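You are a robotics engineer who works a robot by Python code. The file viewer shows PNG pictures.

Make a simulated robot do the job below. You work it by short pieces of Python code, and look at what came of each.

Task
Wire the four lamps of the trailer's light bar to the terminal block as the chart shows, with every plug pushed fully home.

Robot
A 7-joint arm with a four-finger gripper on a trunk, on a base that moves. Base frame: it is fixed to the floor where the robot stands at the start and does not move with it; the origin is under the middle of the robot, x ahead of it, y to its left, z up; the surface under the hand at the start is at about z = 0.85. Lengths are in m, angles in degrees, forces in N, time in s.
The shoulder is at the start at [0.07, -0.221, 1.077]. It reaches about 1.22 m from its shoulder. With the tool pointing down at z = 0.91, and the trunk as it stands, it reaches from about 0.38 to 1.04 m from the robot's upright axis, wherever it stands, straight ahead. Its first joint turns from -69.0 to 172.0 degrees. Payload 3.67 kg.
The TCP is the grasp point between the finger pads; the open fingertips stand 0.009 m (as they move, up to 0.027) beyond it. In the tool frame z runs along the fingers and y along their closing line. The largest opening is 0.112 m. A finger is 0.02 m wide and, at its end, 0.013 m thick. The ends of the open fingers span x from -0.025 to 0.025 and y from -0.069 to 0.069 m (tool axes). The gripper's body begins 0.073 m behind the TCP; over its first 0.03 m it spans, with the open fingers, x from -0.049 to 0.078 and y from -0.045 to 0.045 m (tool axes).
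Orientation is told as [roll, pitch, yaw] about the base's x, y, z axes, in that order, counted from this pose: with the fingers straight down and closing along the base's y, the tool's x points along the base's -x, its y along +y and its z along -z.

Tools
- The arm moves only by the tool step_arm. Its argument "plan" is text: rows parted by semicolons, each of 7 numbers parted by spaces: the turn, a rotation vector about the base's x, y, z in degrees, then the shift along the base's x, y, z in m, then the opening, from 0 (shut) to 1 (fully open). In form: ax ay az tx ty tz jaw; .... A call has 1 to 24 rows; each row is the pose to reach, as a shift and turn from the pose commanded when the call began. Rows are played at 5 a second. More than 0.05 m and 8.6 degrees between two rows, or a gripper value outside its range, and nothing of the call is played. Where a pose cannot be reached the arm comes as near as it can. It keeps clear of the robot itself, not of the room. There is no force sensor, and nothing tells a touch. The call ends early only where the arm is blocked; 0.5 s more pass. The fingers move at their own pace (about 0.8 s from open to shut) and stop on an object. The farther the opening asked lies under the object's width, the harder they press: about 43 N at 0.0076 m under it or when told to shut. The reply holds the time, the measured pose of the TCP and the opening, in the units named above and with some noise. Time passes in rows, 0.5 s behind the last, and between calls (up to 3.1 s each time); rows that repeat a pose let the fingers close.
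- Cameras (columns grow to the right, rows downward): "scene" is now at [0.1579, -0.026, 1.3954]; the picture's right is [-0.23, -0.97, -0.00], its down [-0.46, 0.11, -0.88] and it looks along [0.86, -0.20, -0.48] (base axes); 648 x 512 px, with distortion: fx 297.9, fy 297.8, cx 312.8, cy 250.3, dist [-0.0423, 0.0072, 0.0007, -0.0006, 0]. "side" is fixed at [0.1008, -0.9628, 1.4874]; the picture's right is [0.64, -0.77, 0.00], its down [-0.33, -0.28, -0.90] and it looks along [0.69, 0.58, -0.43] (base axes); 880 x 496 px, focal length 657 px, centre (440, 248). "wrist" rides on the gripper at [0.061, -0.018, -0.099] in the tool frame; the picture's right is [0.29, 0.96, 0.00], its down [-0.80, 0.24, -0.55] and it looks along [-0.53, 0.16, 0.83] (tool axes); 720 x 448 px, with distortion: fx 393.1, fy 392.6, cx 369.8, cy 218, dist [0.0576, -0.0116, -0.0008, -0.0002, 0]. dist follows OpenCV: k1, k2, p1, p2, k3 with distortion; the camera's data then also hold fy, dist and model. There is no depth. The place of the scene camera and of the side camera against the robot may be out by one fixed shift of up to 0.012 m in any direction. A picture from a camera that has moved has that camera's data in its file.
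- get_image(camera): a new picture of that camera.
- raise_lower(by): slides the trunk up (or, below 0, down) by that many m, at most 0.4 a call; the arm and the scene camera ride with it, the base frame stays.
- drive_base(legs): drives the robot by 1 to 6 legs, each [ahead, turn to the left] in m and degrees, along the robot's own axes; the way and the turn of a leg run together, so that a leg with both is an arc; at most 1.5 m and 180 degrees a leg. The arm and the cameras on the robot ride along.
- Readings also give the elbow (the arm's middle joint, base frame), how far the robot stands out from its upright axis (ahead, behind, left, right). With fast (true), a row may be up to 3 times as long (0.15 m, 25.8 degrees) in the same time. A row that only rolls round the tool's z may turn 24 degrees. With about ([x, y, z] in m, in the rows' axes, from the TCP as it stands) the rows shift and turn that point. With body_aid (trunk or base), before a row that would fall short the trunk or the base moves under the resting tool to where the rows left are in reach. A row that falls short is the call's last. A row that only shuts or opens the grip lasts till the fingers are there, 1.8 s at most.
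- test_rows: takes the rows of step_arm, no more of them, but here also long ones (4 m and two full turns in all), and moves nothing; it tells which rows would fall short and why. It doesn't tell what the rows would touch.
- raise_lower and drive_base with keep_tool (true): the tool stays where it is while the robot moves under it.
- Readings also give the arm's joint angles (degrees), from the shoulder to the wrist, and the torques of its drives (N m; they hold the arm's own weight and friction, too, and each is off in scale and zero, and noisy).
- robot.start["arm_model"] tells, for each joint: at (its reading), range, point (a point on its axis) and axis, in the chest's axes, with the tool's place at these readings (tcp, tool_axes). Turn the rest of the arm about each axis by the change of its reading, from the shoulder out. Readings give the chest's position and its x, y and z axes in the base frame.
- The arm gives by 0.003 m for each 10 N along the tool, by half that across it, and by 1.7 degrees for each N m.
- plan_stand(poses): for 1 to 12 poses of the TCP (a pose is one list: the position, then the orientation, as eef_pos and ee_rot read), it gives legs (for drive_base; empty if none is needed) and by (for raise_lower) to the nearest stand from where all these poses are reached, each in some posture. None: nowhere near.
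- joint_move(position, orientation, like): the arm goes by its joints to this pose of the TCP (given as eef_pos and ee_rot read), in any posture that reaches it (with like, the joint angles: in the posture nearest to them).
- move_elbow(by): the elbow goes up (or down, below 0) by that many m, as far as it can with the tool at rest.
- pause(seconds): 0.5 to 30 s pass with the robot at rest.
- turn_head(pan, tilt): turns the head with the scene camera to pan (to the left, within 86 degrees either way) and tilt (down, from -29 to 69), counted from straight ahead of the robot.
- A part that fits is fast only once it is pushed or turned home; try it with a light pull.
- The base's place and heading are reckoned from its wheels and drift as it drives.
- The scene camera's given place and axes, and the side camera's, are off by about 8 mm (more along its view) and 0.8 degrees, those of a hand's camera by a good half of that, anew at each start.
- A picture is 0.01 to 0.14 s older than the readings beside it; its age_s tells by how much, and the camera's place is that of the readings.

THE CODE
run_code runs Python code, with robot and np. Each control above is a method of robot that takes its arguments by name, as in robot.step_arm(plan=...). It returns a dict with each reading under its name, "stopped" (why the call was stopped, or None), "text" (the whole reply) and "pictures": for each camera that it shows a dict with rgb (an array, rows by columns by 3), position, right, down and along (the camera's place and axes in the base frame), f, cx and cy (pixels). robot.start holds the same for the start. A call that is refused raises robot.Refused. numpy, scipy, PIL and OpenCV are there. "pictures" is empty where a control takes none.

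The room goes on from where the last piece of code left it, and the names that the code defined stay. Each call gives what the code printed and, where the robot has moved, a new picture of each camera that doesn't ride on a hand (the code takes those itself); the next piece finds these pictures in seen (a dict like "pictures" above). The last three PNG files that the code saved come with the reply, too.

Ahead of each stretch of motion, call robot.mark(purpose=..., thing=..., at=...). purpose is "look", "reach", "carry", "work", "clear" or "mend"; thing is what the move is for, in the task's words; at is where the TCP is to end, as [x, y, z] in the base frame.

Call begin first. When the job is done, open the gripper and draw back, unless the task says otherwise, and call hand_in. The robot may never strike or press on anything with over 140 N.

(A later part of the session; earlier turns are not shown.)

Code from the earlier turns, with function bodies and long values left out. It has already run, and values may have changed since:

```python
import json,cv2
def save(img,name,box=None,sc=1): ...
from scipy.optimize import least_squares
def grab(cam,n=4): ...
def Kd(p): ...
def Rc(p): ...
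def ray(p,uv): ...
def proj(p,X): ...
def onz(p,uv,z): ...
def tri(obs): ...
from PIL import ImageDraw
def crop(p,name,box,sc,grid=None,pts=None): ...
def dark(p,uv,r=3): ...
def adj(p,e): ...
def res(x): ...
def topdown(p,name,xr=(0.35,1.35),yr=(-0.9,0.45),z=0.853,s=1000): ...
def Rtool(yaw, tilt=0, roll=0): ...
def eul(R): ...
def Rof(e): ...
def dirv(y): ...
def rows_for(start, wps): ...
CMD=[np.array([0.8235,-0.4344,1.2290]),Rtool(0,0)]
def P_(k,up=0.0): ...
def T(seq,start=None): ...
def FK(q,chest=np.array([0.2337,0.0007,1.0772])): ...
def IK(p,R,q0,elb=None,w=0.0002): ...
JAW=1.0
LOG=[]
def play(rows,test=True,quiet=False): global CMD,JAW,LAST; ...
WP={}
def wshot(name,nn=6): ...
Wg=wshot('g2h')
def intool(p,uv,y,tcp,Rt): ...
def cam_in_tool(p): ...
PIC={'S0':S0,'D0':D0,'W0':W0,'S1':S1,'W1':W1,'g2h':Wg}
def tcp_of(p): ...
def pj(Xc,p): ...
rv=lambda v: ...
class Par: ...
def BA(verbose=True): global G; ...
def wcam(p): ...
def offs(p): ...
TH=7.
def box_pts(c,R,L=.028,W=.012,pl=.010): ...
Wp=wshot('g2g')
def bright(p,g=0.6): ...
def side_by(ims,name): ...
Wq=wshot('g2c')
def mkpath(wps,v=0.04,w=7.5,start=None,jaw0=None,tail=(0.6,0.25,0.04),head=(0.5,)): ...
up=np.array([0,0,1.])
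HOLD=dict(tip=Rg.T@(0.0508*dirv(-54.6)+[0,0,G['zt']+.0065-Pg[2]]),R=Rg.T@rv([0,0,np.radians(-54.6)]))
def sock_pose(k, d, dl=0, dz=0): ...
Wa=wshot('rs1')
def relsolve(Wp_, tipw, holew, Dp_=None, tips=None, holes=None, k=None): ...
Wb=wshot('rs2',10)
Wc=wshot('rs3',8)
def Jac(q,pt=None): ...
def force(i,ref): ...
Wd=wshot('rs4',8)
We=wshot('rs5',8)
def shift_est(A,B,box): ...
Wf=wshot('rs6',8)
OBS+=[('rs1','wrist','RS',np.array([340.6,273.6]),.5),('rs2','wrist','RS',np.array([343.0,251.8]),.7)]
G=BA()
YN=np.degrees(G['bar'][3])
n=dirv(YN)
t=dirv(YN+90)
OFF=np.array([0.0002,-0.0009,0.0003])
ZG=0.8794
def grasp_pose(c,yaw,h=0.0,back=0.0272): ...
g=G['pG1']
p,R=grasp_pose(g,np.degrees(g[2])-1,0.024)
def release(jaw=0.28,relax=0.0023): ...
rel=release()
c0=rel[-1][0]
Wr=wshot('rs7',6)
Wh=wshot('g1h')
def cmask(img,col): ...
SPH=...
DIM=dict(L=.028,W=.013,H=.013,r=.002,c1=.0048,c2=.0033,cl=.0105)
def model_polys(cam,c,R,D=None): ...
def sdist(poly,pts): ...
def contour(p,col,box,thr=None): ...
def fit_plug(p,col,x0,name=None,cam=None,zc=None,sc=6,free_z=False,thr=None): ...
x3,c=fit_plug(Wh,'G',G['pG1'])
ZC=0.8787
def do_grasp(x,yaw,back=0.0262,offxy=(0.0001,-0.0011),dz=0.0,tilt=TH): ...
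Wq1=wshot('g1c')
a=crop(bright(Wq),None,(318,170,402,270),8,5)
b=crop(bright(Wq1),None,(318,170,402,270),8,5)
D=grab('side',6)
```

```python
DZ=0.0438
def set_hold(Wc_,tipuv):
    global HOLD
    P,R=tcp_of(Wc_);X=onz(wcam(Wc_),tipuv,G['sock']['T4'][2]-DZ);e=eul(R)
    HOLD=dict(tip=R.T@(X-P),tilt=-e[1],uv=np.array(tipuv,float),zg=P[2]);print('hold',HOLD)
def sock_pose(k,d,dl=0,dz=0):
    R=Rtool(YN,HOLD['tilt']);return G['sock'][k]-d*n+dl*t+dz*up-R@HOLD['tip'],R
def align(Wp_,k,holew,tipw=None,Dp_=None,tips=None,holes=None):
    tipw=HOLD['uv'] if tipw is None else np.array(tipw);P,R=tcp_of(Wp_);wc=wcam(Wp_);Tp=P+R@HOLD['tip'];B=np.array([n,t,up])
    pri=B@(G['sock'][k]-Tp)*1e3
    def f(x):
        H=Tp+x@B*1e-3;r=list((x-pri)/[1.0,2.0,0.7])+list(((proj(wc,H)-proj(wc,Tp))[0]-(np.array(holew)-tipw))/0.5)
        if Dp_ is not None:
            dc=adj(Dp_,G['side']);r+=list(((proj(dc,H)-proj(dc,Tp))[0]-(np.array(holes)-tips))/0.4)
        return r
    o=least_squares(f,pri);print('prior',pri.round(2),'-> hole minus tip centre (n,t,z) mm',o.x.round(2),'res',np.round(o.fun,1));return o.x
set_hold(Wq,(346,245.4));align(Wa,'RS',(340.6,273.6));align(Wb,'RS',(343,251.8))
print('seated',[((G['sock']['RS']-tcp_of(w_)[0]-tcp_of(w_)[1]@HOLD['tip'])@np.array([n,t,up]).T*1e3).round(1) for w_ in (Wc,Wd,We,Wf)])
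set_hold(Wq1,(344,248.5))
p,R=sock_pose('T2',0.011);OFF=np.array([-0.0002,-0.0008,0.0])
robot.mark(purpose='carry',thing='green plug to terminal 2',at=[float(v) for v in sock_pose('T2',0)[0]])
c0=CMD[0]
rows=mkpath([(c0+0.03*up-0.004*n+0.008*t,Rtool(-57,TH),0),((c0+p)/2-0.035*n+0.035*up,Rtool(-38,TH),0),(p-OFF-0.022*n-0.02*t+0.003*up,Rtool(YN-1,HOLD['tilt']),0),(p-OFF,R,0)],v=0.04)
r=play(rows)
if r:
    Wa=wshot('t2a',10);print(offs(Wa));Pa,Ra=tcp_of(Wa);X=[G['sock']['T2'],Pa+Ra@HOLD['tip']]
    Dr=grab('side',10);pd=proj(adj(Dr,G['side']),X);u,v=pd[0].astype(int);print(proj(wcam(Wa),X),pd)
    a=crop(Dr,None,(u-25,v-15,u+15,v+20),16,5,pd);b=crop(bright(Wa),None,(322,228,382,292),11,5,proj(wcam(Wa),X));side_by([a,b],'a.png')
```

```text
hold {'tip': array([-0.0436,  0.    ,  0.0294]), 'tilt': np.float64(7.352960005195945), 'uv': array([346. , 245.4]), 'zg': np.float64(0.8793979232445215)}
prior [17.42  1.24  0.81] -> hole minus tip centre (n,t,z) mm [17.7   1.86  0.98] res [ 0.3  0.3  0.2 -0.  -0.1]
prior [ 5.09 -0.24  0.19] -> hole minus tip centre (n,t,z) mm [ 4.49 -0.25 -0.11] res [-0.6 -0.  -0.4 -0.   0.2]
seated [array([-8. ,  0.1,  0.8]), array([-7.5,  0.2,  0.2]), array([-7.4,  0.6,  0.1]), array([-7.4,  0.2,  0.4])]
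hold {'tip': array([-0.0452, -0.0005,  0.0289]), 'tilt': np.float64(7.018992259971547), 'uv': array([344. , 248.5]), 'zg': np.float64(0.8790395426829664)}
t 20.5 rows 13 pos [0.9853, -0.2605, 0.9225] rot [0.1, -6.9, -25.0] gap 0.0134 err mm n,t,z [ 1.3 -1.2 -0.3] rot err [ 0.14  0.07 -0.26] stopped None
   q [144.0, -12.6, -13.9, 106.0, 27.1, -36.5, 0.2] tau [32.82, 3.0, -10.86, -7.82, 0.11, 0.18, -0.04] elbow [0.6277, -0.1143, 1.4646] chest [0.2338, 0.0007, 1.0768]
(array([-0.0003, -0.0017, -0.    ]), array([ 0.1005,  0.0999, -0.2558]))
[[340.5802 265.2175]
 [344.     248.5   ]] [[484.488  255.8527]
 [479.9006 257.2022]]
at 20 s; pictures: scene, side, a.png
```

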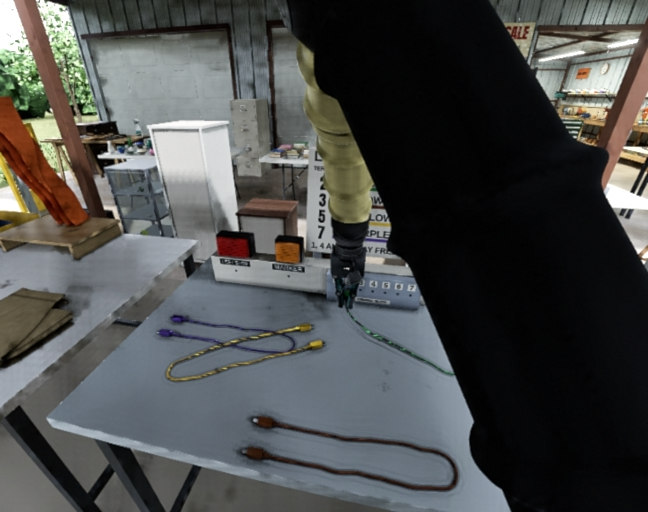

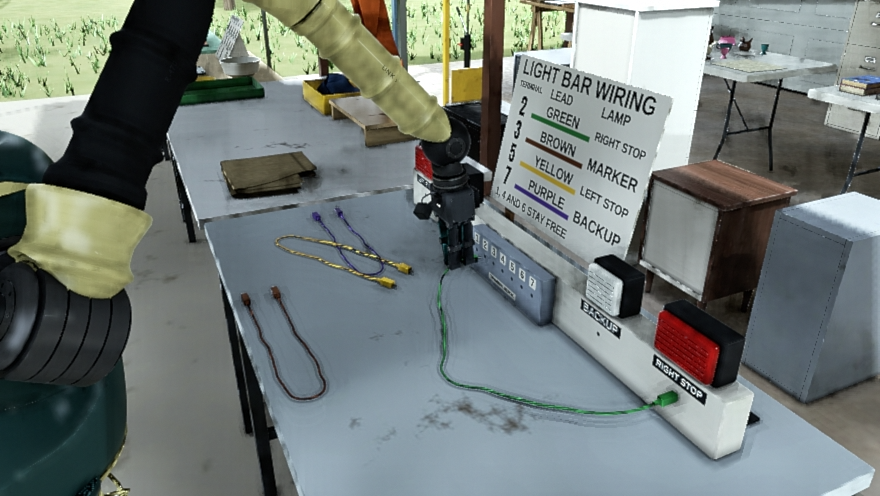

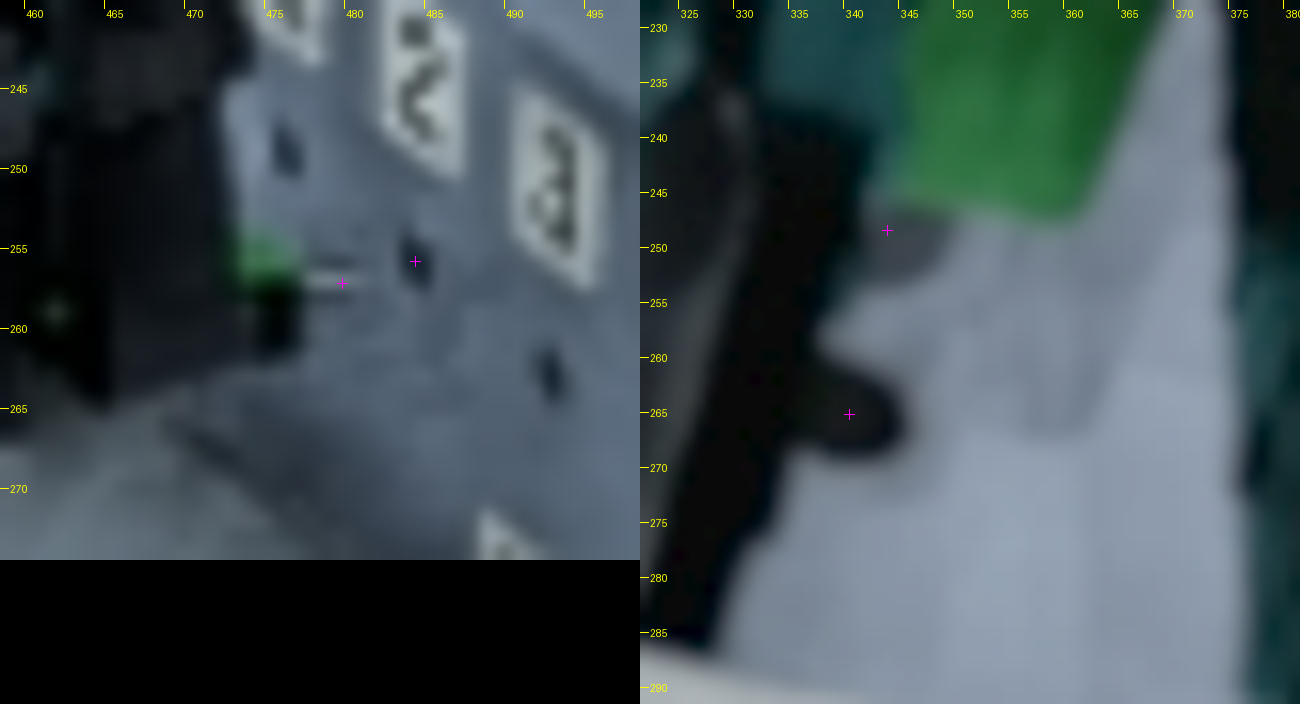

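```python
def push(x,k,name,over=0.0055):
    global REF,PRE,SEAT
    REF=len(LOG)-1;PRE=CMD[0].copy();a=x[0]*1e-3;lat=(x[1]*t+x[2]*up)*1e-3;SEAT=PRE+lat+(a+0.0075)*n
    robot.mark(purpose='work',thing=name,at=[float(v) for v in SEAT])
    ds=[max(0.001,a-0.006),a-0.002,a+0.002,a+0.006,a+0.010,a+0.0075+over,a+0.0075+over+0.0002]
    r=play([(PRE+lat+d*n,CMD[1],0) for d in ds]);print('force',force(-1,REF))
    w_=wshot(k+'push',8);seatrep(w_,k);return w_
def seatrep(w_,k):
    P,R=tcp_of(w_);print('socket minus tip centre',((G['sock'][k]-P-R@HOLD['tip'])@np.array([n,t,up]).T*1e3).round(1),'(seated: -7.5)')
def pull(k,wpush,amount=0.0028):
    P,R=tcp_of(wpush);e=(P-CMD[0])@n;e0=(LOG[REF]['pos']-LOG[REF]['cmd'][0])@n
    tgt=SEAT-amount*n
    r=play([((CMD[0]+tgt*2)/3,CMD[1],0),(tgt,CMD[1],0),(tgt-0.0001*n,CMD[1],0)]);print('force',force(-1,REF))
    w_=wshot(k+'pull',8);seatrep(w_,k);print('face shift px',shift_est(wpush,w_,(340,258,374,298)),'plug shift',shift_est(wpush,w_,(347,228,370,250)))
    a=crop(bright(wpush),None,(312,200,392,305),8,5);b=crop(bright(w_),None,(312,200,392,305),8,5);side_by([a,b],'a.png');return w_
x=align(Wa,'T2',(339.2,264.6),None,Dr,(480,257.1),(484.5,255.9))
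PIC['t2a']=Wa;OBS.append(('t2a','wrist','T2',np.array([339.2,264.6]),.6))
Wc=push(x,'T2','push the green plug home in terminal 2')
Dr=grab('side',10);a=crop(Dr,None,(u-25,v-15,u+15,v+20),16,5);b=crop(bright(Wc),None,(312,200,392,305),8,5);side_by([a,b],'a.png')
```

```text
prior [10.75  1.03  0.15] -> hole minus tip centre (n,t,z) mm [10.5   0.36  0.19] res [-0.3 -0.3  0.1  0.1 -0.   0.3 -0. ]
t 21.9 rows 7 pos [1.0012, -0.2673, 0.9239] rot [0.0, -6.1, -25.1] gap 0.0134 err mm n,t,z [-5.1 -1.1  0.9] rot err [ 0.39  0.83 -0.37] stopped None
   q [142.2, -12.0, -14.9, 102.7, 26.4, -38.9, 0.8] tau [35.04, 2.58, -14.74, -14.54, 0.6, 3.85, -0.08] elbow [0.6445, -0.1198, 1.461] chest [0.2327, 0.0014, 1.0779]
force [15.2  1.7 -1.2]
socket minus tip centre [-7.1 -0.1 -0.6] (seated: -7.5)
at 22 s; pictures: scene, side, a.png
```

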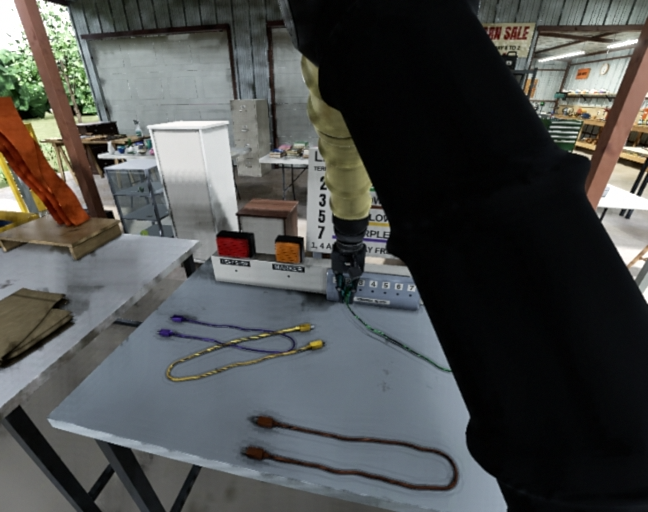

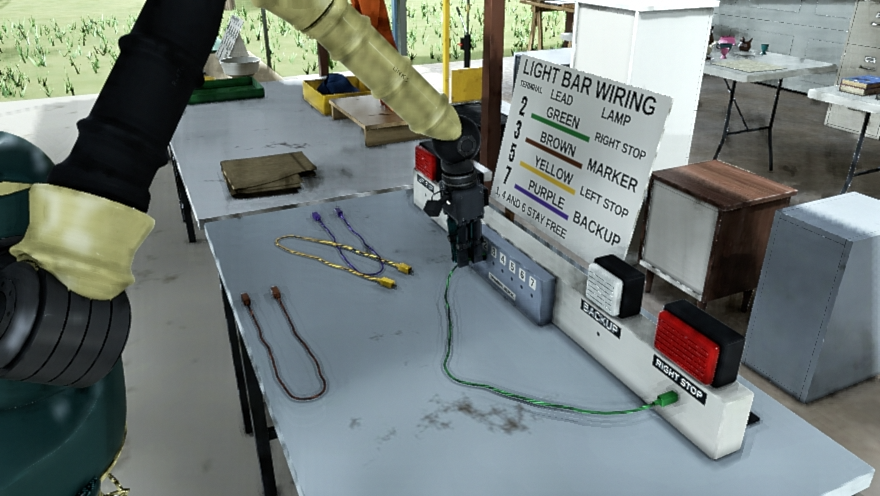

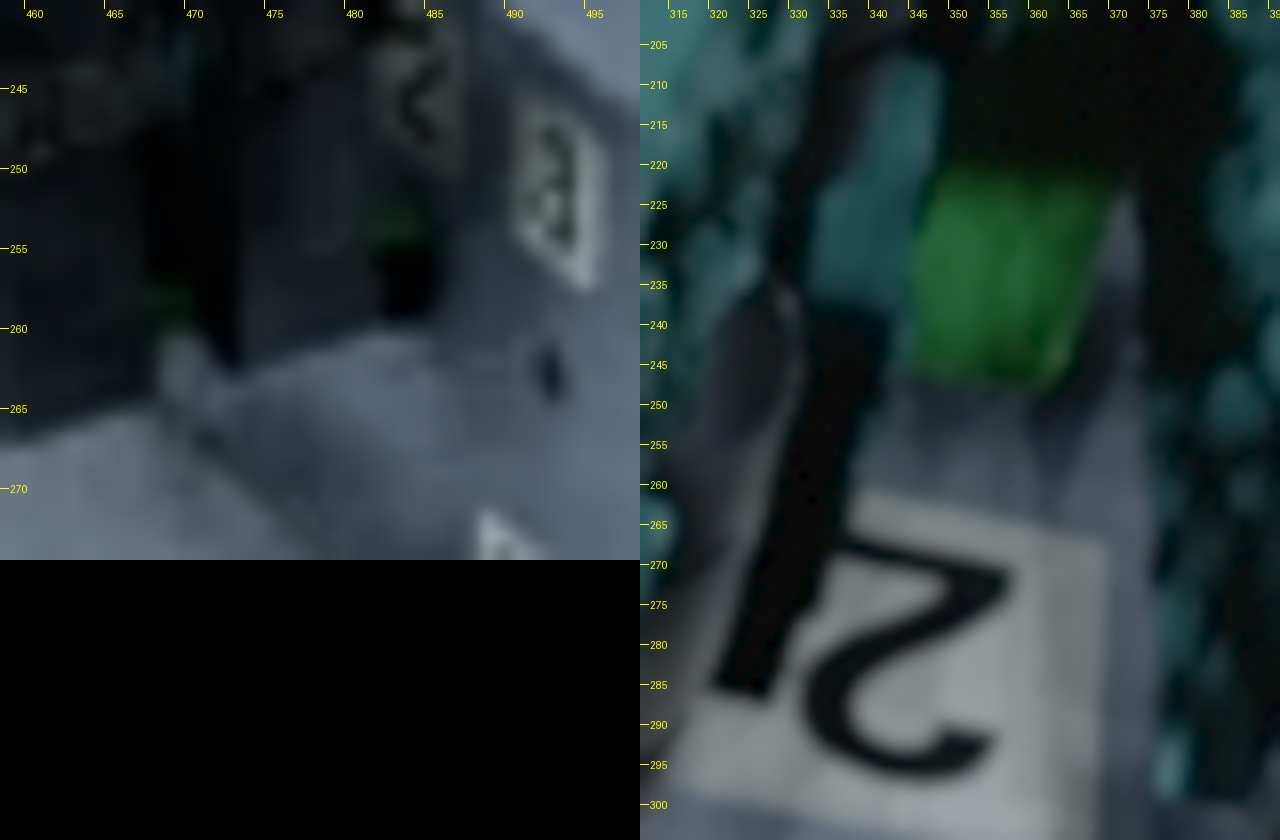

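```python
Wf=pull('T2',Wc)
g=G['pY1'];print(g[:2],np.degrees(g[2]))
def TT(wps,label=''):
    r=robot.test_rows(plan=rows_for(CMD,wps));print(label,r['text'])
for yaw in (-94,):
    p,R=grasp_pose(g,yaw,0.024);c0=CMD[0]
    TT([(c0+0.035*up-0.012*n,CMD[1],.28),(p,R,.28)],'direct')
    TT([(c0+0.035*up-0.012*n,CMD[1],.28),(p+0.03*up,Rtool(-25,7),.28),(p,R,.28)],'late turn')
    TT([(c0+0.035*up-0.012*n,CMD[1],.28),(c0+0.04*up-0.04*n,Rtool(-60,7),.28),(p,R,.28)],'early turn')
    TT(mkpath([(c0+0.035*up-0.012*n,CMD[1],.28),(p,R,.28)]),'dense')
```

```text
t 22.6 rows 3 pos [1.0009, -0.2668, 0.9223] rot [0.1, -7.3, -25.2] gap 0.0134 err mm n,t,z [ 3.  -0.8 -0.7] rot err [-0.03 -0.3  -0.46] stopped None
   q [142.8, -12.2, -14.6, 103.8, 26.6, -37.2, 0.6] tau [32.44, 0.32, -8.04, -6.36, 0.21, -1.2, -0.06] elbow [0.6402, -0.1221, 1.4638] chest [0.2346, 0.0002, 1.077]
force [-6.   1.9  1.4]
socket minus tip centre [-7.1 -0.3  0.1] (seated: -7.5)
face shift px (array([-0.2 ,  0.99]), 0.994) plug shift (array([-0.09,  0.44]), 0.995)
[ 0.9592 -0.1424] -97.02778657835954
direct every row is in reach
late turn every row is in reach
early turn every row is in reach
dense every row is in reach
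at 23 s; pictures: scene, side, a.png
```

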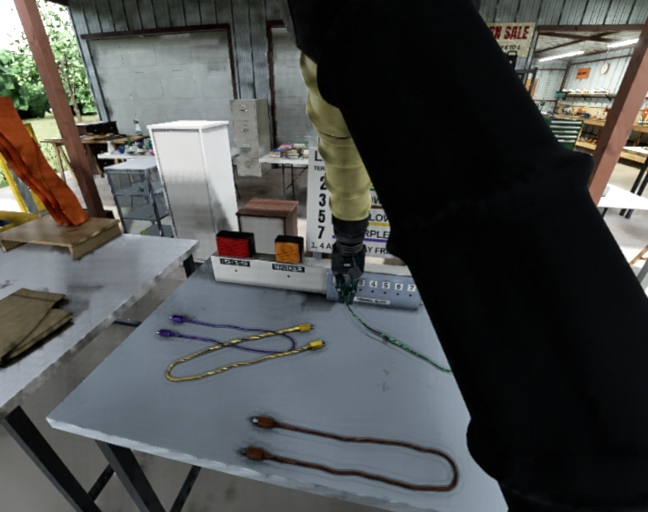

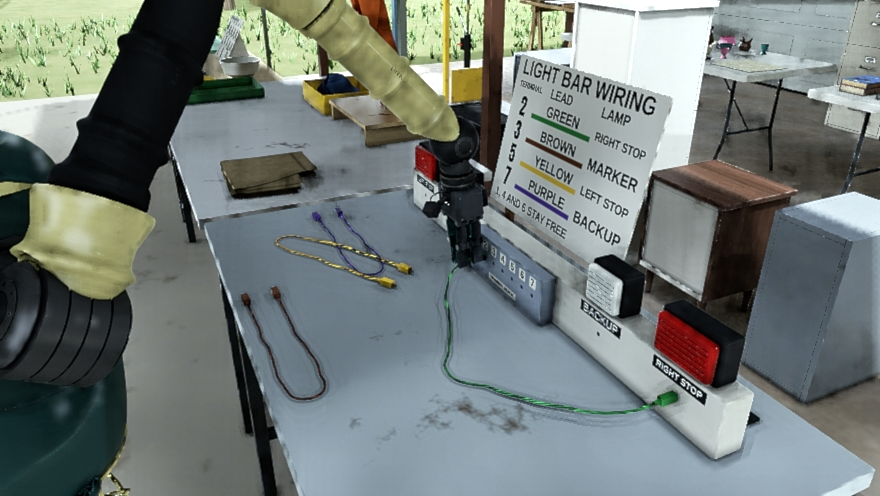

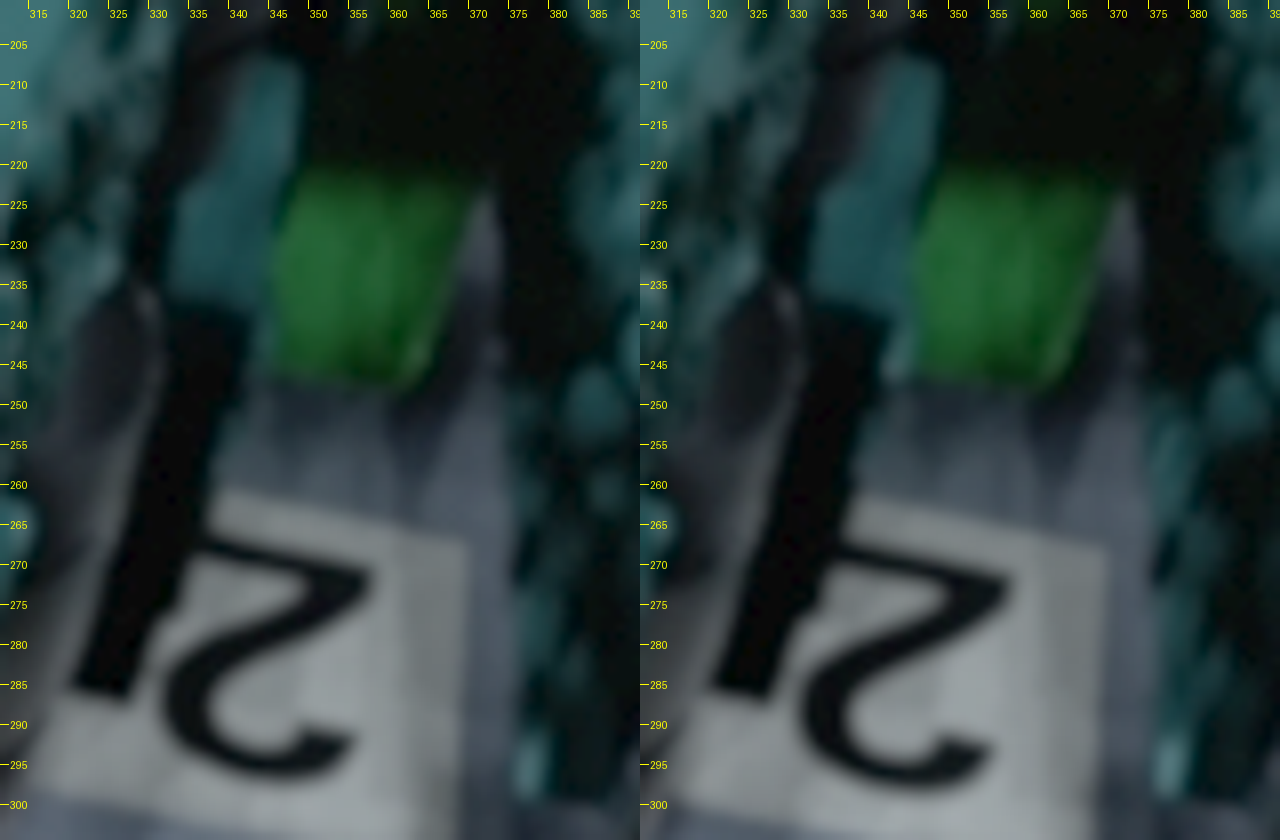

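```python
G=BA(False);YN=np.degrees(G['bar'][3]);n=dirv(YN);t=dirv(YN+90);print(YN,G['zt'],G['sock']['T4'],G['M'])
def camof(key):
    q=dict(PIC[key]);p,R=G['C'][key];q['position']=p;q['right'],q['down'],q['along']=R.T;return q
def foot(im,xr,yr,s_,x,yaw,gap=0.031,back=0.0262):
    dr=ImageDraw.Draw(im);p,R=grasp_pose(x,yaw,back=back)
    for sy in(-1,1):
        for xa,xb in((-.025,-.005),(.005,.025)):
            q=[p+R@[a,sy*b,.026] for a,b in((xa,gap/2),(xb,gap/2),(xb,gap/2+.013),(xa,gap/2+.013))];q=[((yr[1]-v[1])*s_,(xr[1]-v[0])*s_) for v in q];dr.line(q+q[:1],fill='red')
xr,yr=(0.85,1.01),(-0.19,-0.02);ims=[]
for key in ['S1','W1','D0']:
    im=topdown(camof(key),None,xr,yr,G['zt']+.002,3500);foot(im,xr,yr,3500,G['pY1'],-94);foot(im,xr,yr,3500,G['pY2'],-88);ims.append(im)
side_by(ims,'a.png')
```

```text
-24.71936467400067 0.8505986850300016 [ 1.0096 -0.3469  0.8995] [ 0.0606 -0.0193 -0.1056]
at 23 s; pictures: a.png
```

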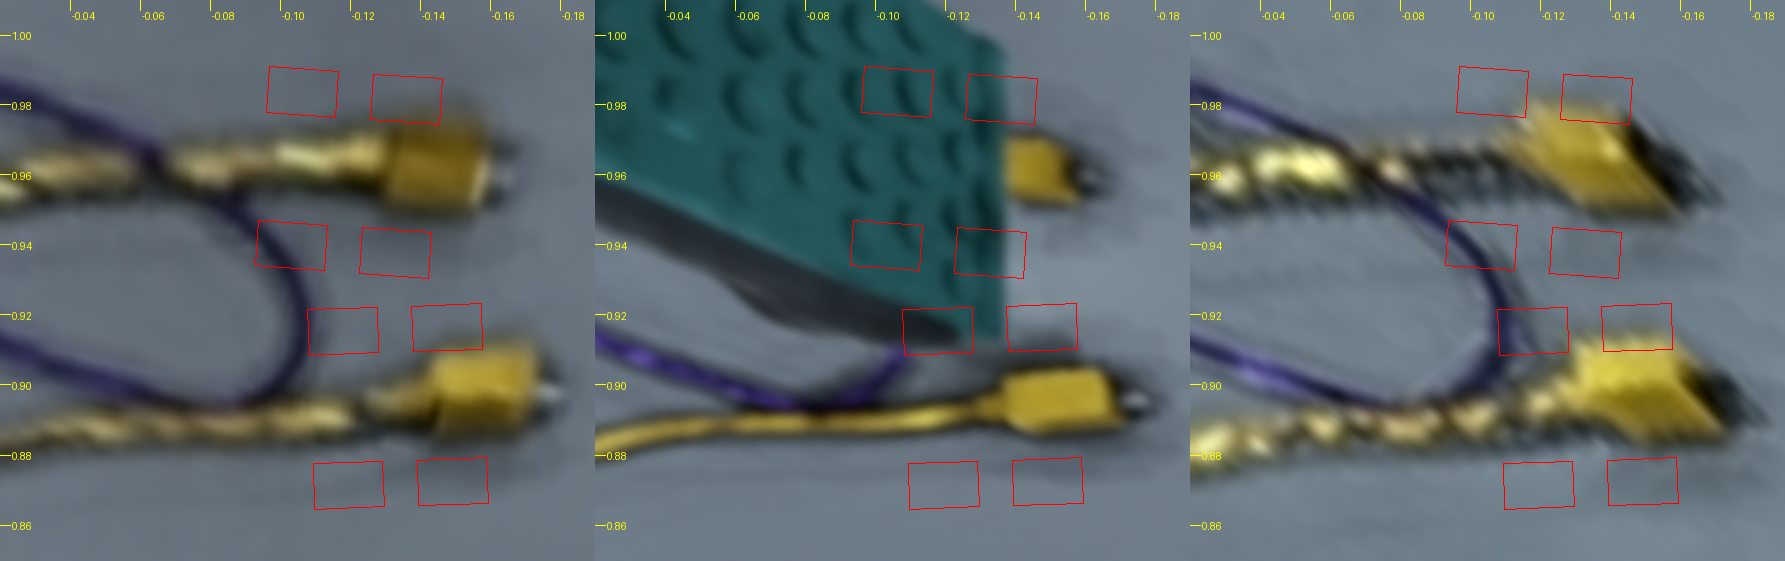

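```python
def let_go(what,jaw=0.28):
    p=SEAT.copy();robot.mark(purpose='clear',thing=what,at=[float(v) for v in p+0.03*up-0.012*n])
    return [(p,CMD[1],0.13),(p,CMD[1],jaw),(p+0.012*up-0.002*n,CMD[1],jaw),(p+0.03*up-0.010*n,CMD[1],jaw)]
r=play(let_go('green plug in terminal 2'),quiet=True)
Wr=wshot('t2r',6)
g=G['pY1'];p,R=grasp_pose(g,-94,0.026);p=p+0.012*dirv(-94)
robot.mark(purpose='reach',thing='yellow lead, first plug',at=[float(v) for v in grasp_pose(g,-94)[0]])
r=play(mkpath([(p*0.6+CMD[0]*0.4+0.022*up-0.008*n,Rtool(-68,TH),0.28),(p-OFF,R,0.28)],v=0.035,w=8.2))
if r:
    Wh=wshot('y1h');print(offs(Wh));xY,b=fit_plug(Wh,'Y',g)
    a=crop(bright(Wr),None,(290,100,430,300),4,10);side_by([a,b],'a.png');crop(Wh,'b.png',(150,0,620,330),3,20)
```

```text
t 24.8 rows 4 pos [0.9923, -0.2608, 0.9535] rot [0.1, -6.8, -25.1] gap 0.0308 err mm n,t,z [-0.2  1.1  0.5] rot err [ 0.18  0.16 -0.36] stopped None
t 29.5 rows 12 pos [0.9602, -0.1272, 0.9062] rot [-0.1, -7.2, -93.9] gap 0.0308 err mm n,t,z [ 0.  -0.5  0.8] rot err [-0.19  0.11  0.09] stopped None
   q [144.3, -7.6, 7.3, 104.3, -7.7, -41.3, 110.0] tau [32.12, 6.15, -2.78, -7.92, -0.21, -0.05, -0.08] elbow [0.6343, -0.1485, 1.4749] chest [0.2341, 0.0001, 1.0768]
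(array([ 0.    , -0.0012,  0.0011]), array([-0.099 ,  0.0787,  0.0894]))
fit [ 0.9597 -0.1428] yaw -92.01 grow 1.01 rms 0.77 172
at 30 s; pictures: scene, side, a.png, b.png
```

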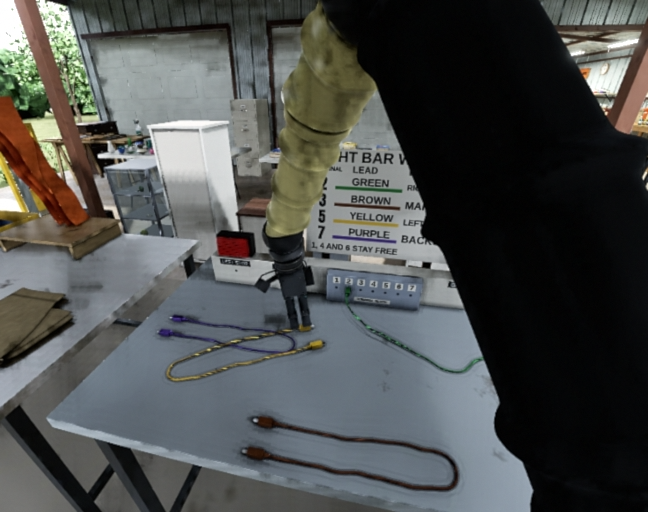

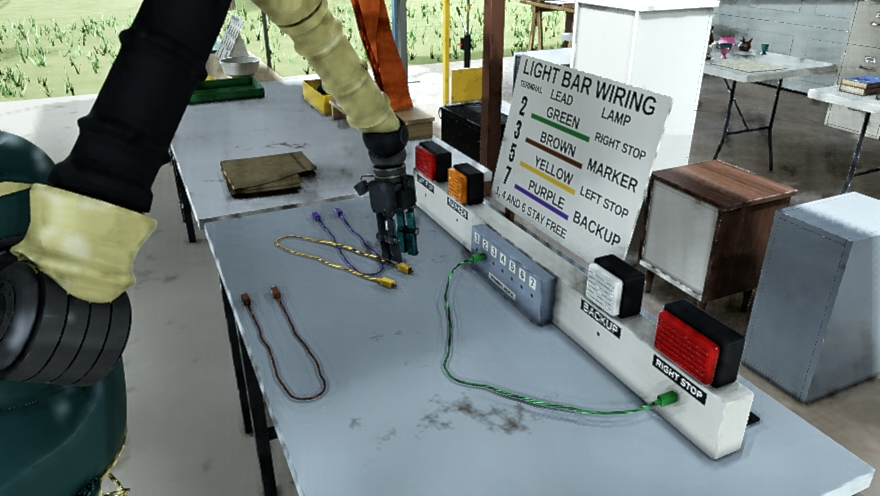

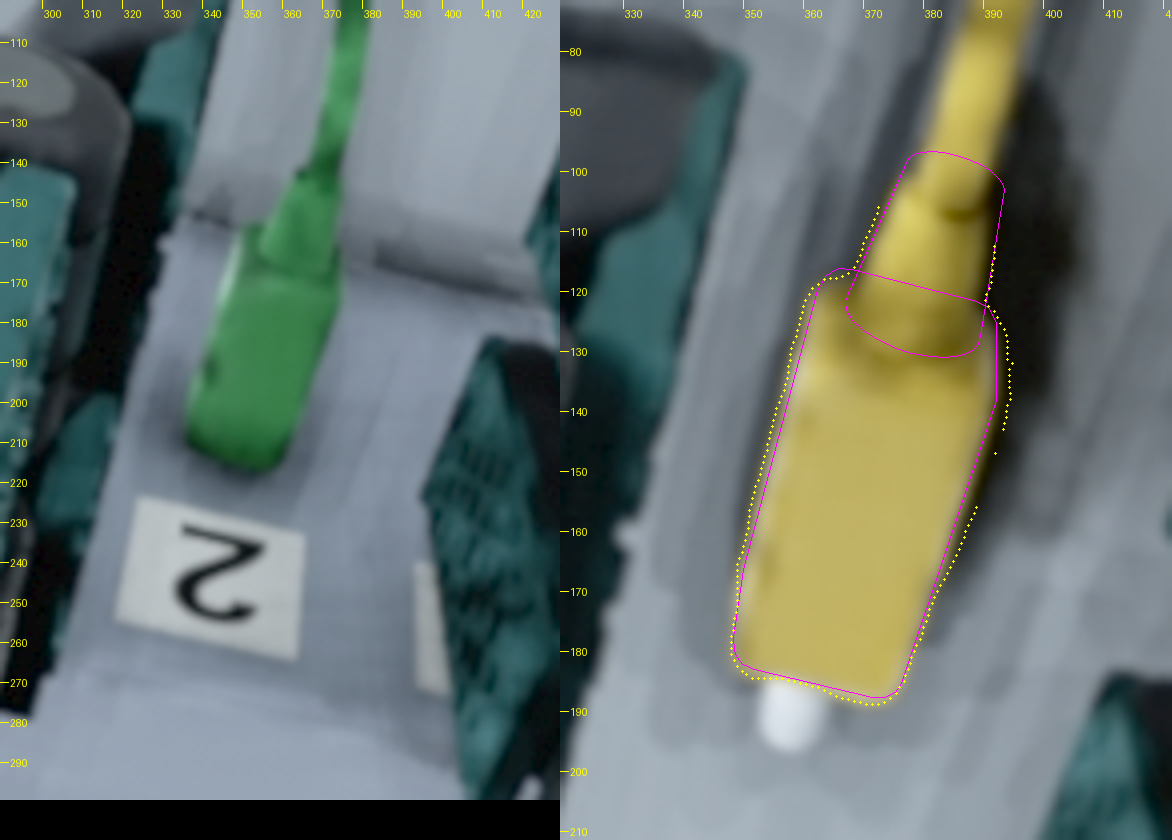

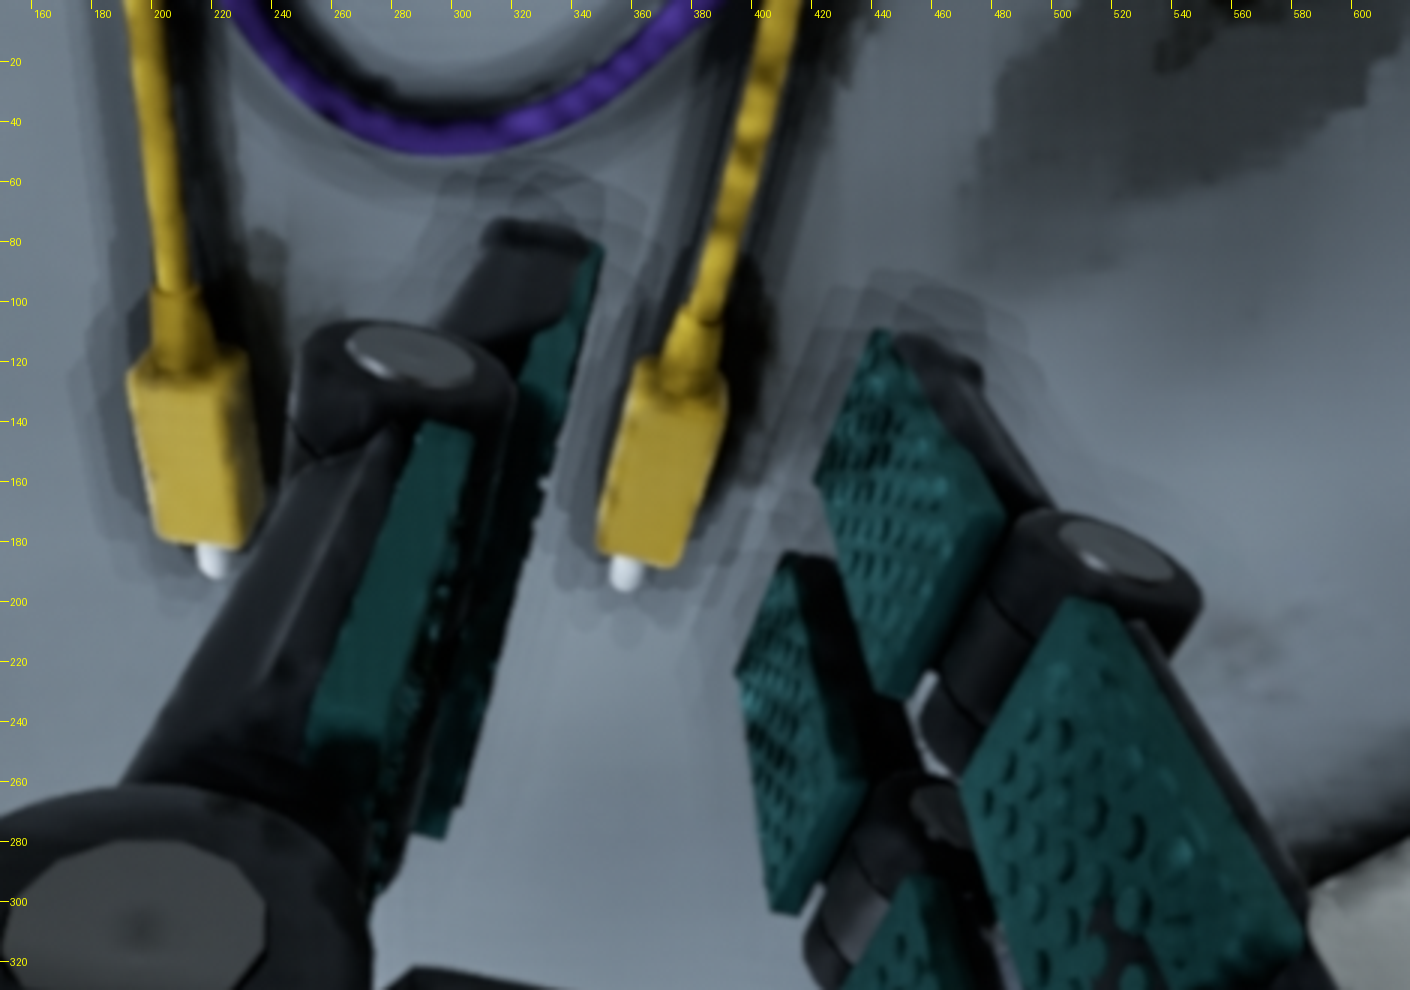

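```python
xr,yr=(0.86,1.01),(-0.19,-0.06)
im=topdown(wcam(Wh),None,xr,yr,G['zt']+.002,6000);foot(im,xr,yr,6000,xY,-92,gap=0.024);foot(im,xr,yr,6000,xY+0.012*dirv(-92),-92,gap=0.024)
xY2,b=fit_plug(Wh,'Y',G['pY2'],sc=5);side_by([im,b],'a.png')
def fit_seated(p,col,k,cam=None,sc=6,thr=None):
    cam=cam or wcam(p);S=G['sock'][k]
    def pose(x): return S-(0.014+x[0])*n+x[2]*t+x[3]*up,rv([0,0,np.radians(YN)])@rv([x[1],0,0])
    uv=np.concatenate(model_polys(cam,*pose(np.zeros(4))));mg=14
    box=(int(uv[:,0].min()-mg),int(uv[:,1].min()-mg),int(uv[:,0].max()+mg),int(uv[:,1].max()+mg));pts=contour(p,col,box,thr);best=None
    for r0 in (-.5,0,.5):
        x=np.array([0,r0,0,0,0.])
        for gate,fs in ((8,2.5),(3,.8)):
            Ps=model_polys(cam,*pose(x));d=np.minimum(sdist(Ps[0],pts),sdist(Ps[1],pts));c,R=pose(x);e=proj(cam,[c-R[:,0]*0.019,c]);ax=(e[1]-e[0])/np.linalg.norm(e[1]-e[0])
            sel=pts[(np.abs(d)<gate)&((pts-e[0])@ax>0)]
            def f(x):
                Ps=model_polys(cam,*pose(x));return np.r_[np.minimum(sdist(Ps[0],sel),sdist(Ps[1],sel))-x[4],x[4]*3,x[2]/.0005,x[3]/.00002]
            o=least_squares(f,x,x_scale=[1e-3,.1,1e-3,1e-3,1],loss='soft_l1',f_scale=fs);x=o.x
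        sc_=o.cost/len(sel)
        if best is None or sc_<best[0]: best=(sc_,x,sel)
    _,x,sel=best;print(k,'gap mm',round(x[0]*1e3,2),'roll',round(np.degrees(x[1])),'lat',round(x[2]*1e3,2),'grow',round(x[4],2),round(best[0],2))
    im=crop(bright(p),None,box,sc,10);dr=ImageDraw.Draw(im);tf=lambda q:[((u-box[0]+.5)*sc,(v-box[1]+.5)*sc) for u,v in q]
    for P_2 in model_polys(cam,*pose(x)): q=tf(P_2);dr.line(q+q[:1],fill=(255,0,255))
    return im
D=grab('side',10);Da=adj(D,G['side'])
side_by([fit_seated(WP['rs7'],'G','RS'),fit_seated(WP['t2r'],'G','T2'),fit_seated(D,'G','RS',Da,10),fit_seated(D,'G','T2',Da,10)],'b.png')
```

```text
fit [ 0.8948 -0.1562] yaw -84.72 grow 0.52 rms 0.66 191
RS gap mm 1.06 roll -1 lat -0.09 grow -1.48 0.08
T2 gap mm -0.28 roll 3 lat 2.11 grow -0.57 0.14
RS gap mm -0.41 roll 3 lat -0.06 grow -0.55 0.03
T2 gap mm 1.11 roll -7 lat 0.16 grow -0.05 0.05
at 30 s; pictures: a.png, b.png
```

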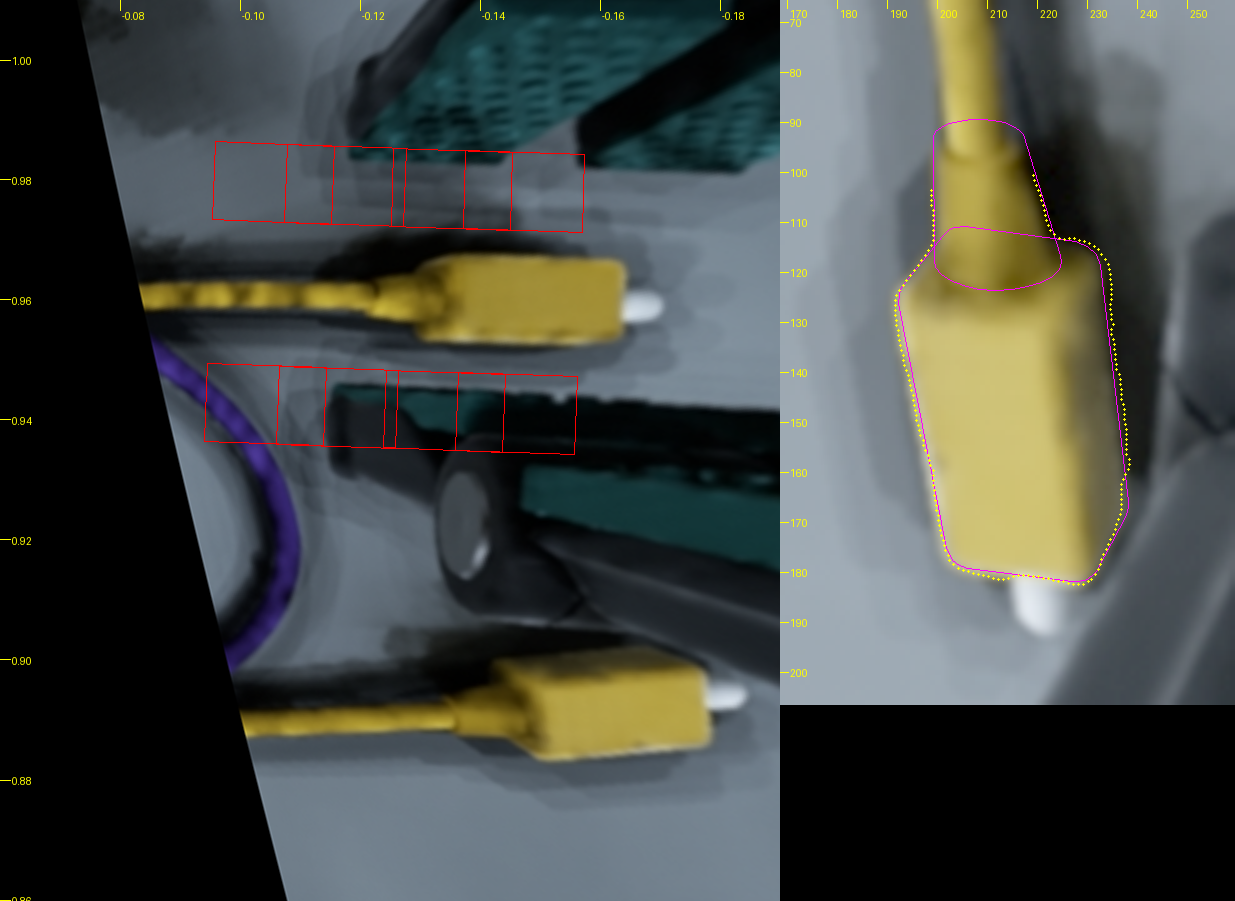

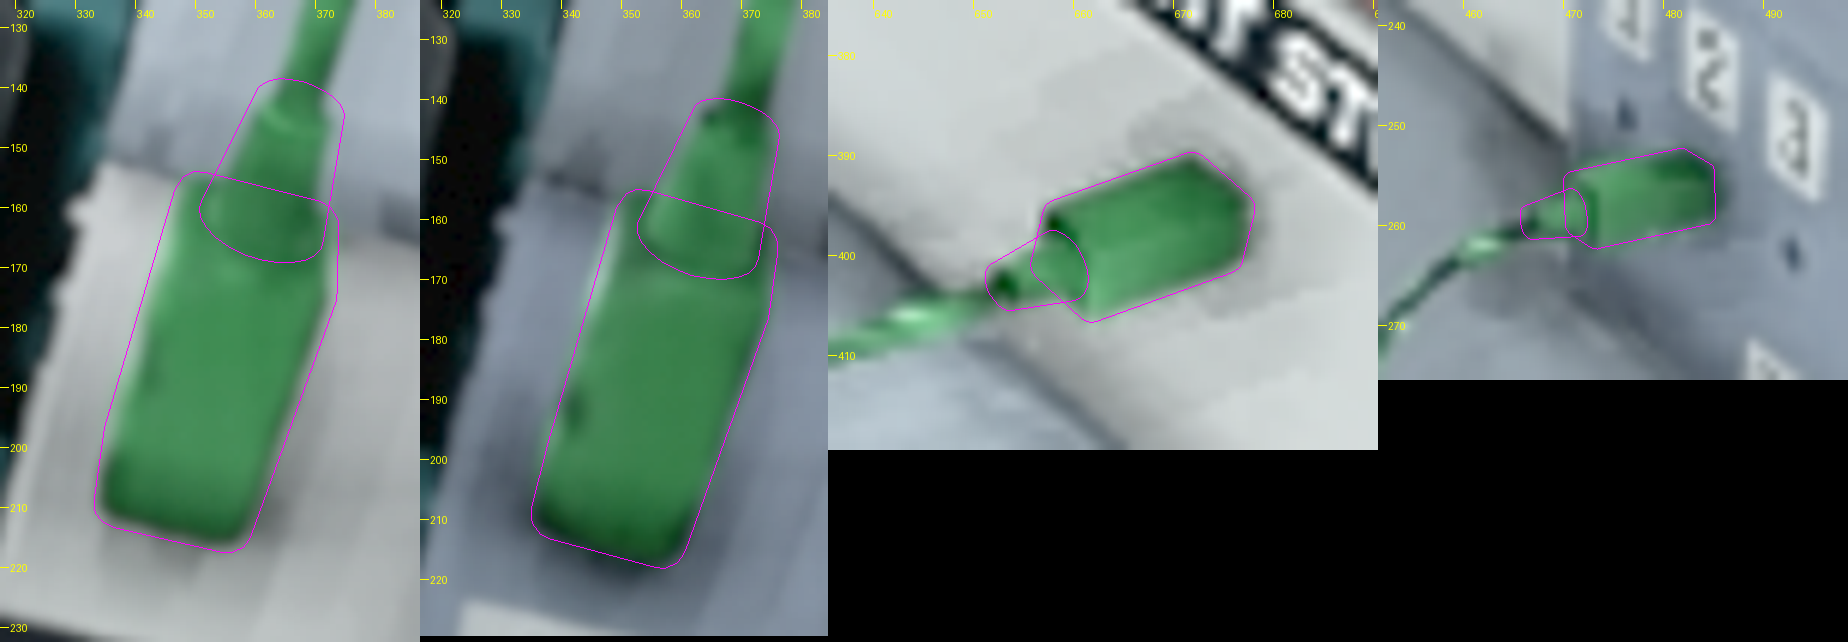

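```python
yw=-91.5;p,R=grasp_pose(xY,yw,back=0.0262);p=np.array([p[0]-0.0,p[1]+0.0011,ZC-0.0003]);f=dirv(yw)
rows=[(p+0.0135*f+0.014*up,R,0.24),(p+0.0135*f+0.002*up,R,0.21),(p+0.012*f+0.0003*up,R,0.21),(p+0.004*f+0.0003*up,R,0.21),(p,R,0.21),(p,R,0.0)]
r=play(rows)
Wq2=wshot('y1c');print(offs(Wq2),tcp_of(Wq2)[0])
a=crop(bright(Wq2),None,(318,170,402,270),9,5);b=crop(bright(Wq2),None,(250,0,480,300),3,20)
side_by([a,b],'a.png')
```

```text
t 31.0 rows 6 pos [0.9605, -0.1179, 0.8806] rot [0.0, -7.2, -91.6] gap 0.0133 err mm n,t,z [ 1.1 -2.1  2.2] rot err [-0.2   0.01 -0.1 ] stopped None
   q [142.2, -8.7, 7.6, 104.4, -7.8, -38.9, 109.0] tau [29.73, 5.65, -2.27, -6.85, 0.24, 0.19, 0.01] elbow [0.6461, -0.139, 1.4609] chest [0.2333, 0.0012, 1.077]
(array([-0.0002, -0.002 ,  0.0019]), array([-0.1272,  0.0095, -0.1173])) [ 0.9602 -0.1176  0.8803]
at 31 s; pictures: scene, side, a.png
```

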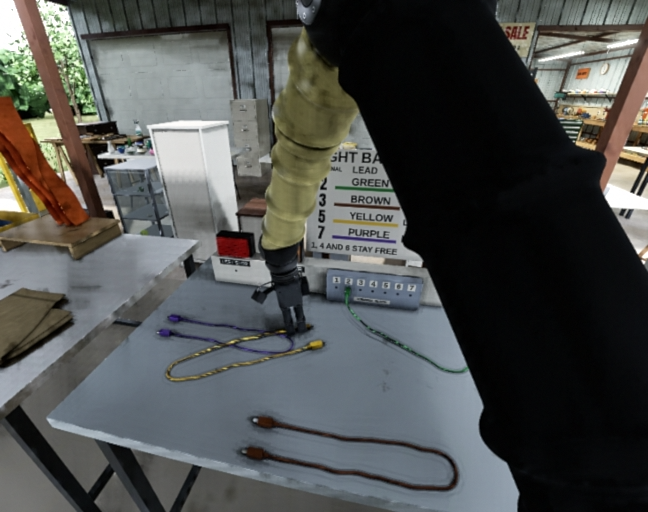

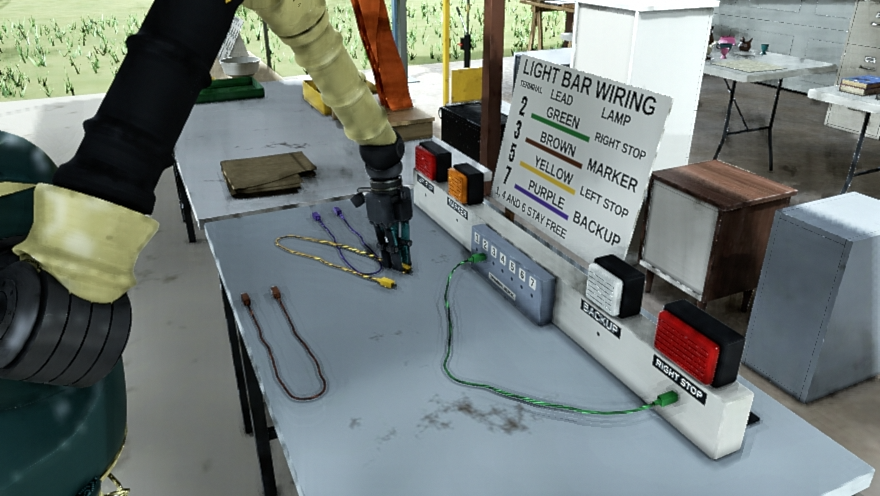

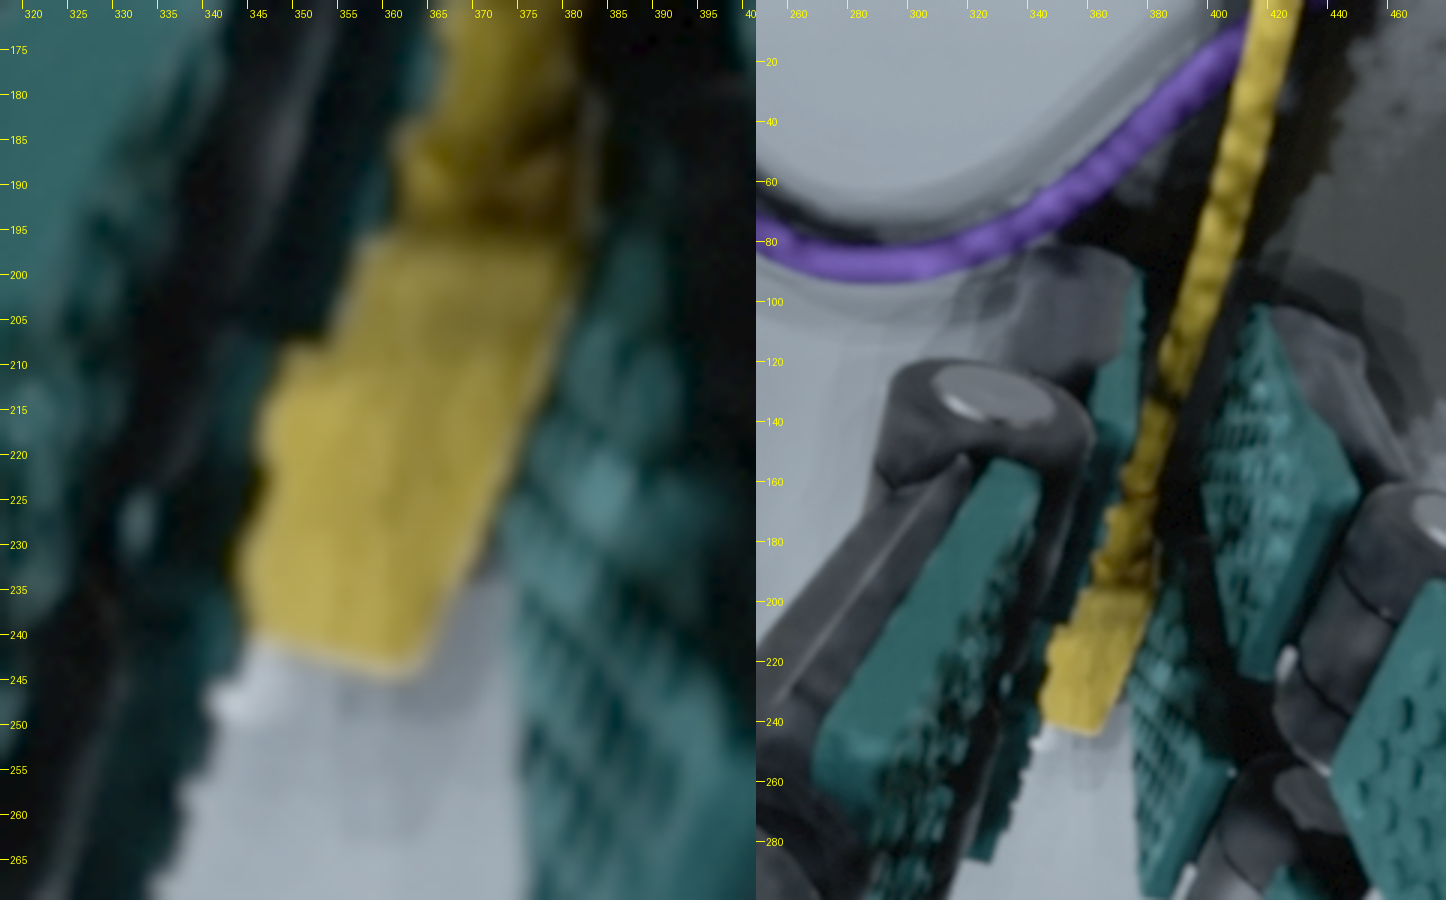

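```python
set_hold(Wq2,(345.5,245.7))
def carry_stop(k,name,side=True):
    Wa=wshot(name,10);print(offs(Wa));Pa,Ra=tcp_of(Wa);X=[G['sock'][k],Pa+Ra@HOLD['tip']]
    Dr=grab('side',10);pd=proj(adj(Dr,G['side']),X);u,v=pd[0].astype(int);print(proj(wcam(Wa),X),pd)
    a=crop(Dr,None,(u-25,v-15,u+15,v+20),16,5,pd);b=crop(bright(Wa),None,(322,228,382,292),11,5,proj(wcam(Wa),X));side_by([a,b],'a.png');return Wa,Dr
p,R=sock_pose('LS',0.0125);OFF=np.array([-0.0002,-0.0012,0.0003]);c0=CMD[0]
robot.mark(purpose='carry',thing='yellow plug to the LEFT STOP socket',at=[float(v) for v in sock_pose('LS',0)[0]])
rows=mkpath([(c0+0.035*up+0.006*t+0.003*n,Rtool(-89,TH),0),((c0+p)/2-0.005*n+0.06*up,Rtool(-58,TH),0),(p-OFF-0.022*n-0.012*t+0.004*up,Rtool(YN-2,HOLD['tilt']),0),(p-OFF,R,0)],v=0.04,w=7.5)
r=play(rows)
if r: Wa,Dr=carry_stop('LS','lsa')
```

```text
hold {'tip': array([-0.0445, -0.    ,  0.0304]), 'tilt': np.float64(7.127443710294327), 'uv': array([345.5, 245.7]), 'zg': np.float64(0.8802782753341158)}
t 33.9 rows 13 pos [1.1586, 0.0489, 0.9257] rot [0.0, -7.0, -24.8] gap 0.0133 err mm n,t,z [0.6 0.6 2. ] rot err [ 0.05  0.12 -0.08] stopped None
   q [124.4, -6.6, 25.4, 65.7, -26.3, -57.8, 57.6] tau [41.9, 8.43, 5.9, -10.3, -0.23, 0.09, -0.02] elbow [0.747, -0.1444, 1.3415] chest [0.2333, 0.0012, 1.0776]
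(array([0.0009, 0.    , 0.0018]), array([ 0.0285,  0.2   , -0.0003]))
[[336.0436 260.6342]
 [345.5    245.7   ]] [[425.2741 194.4363]
 [420.4235 194.4934]]
at 34 s; pictures: scene, side, a.png
```

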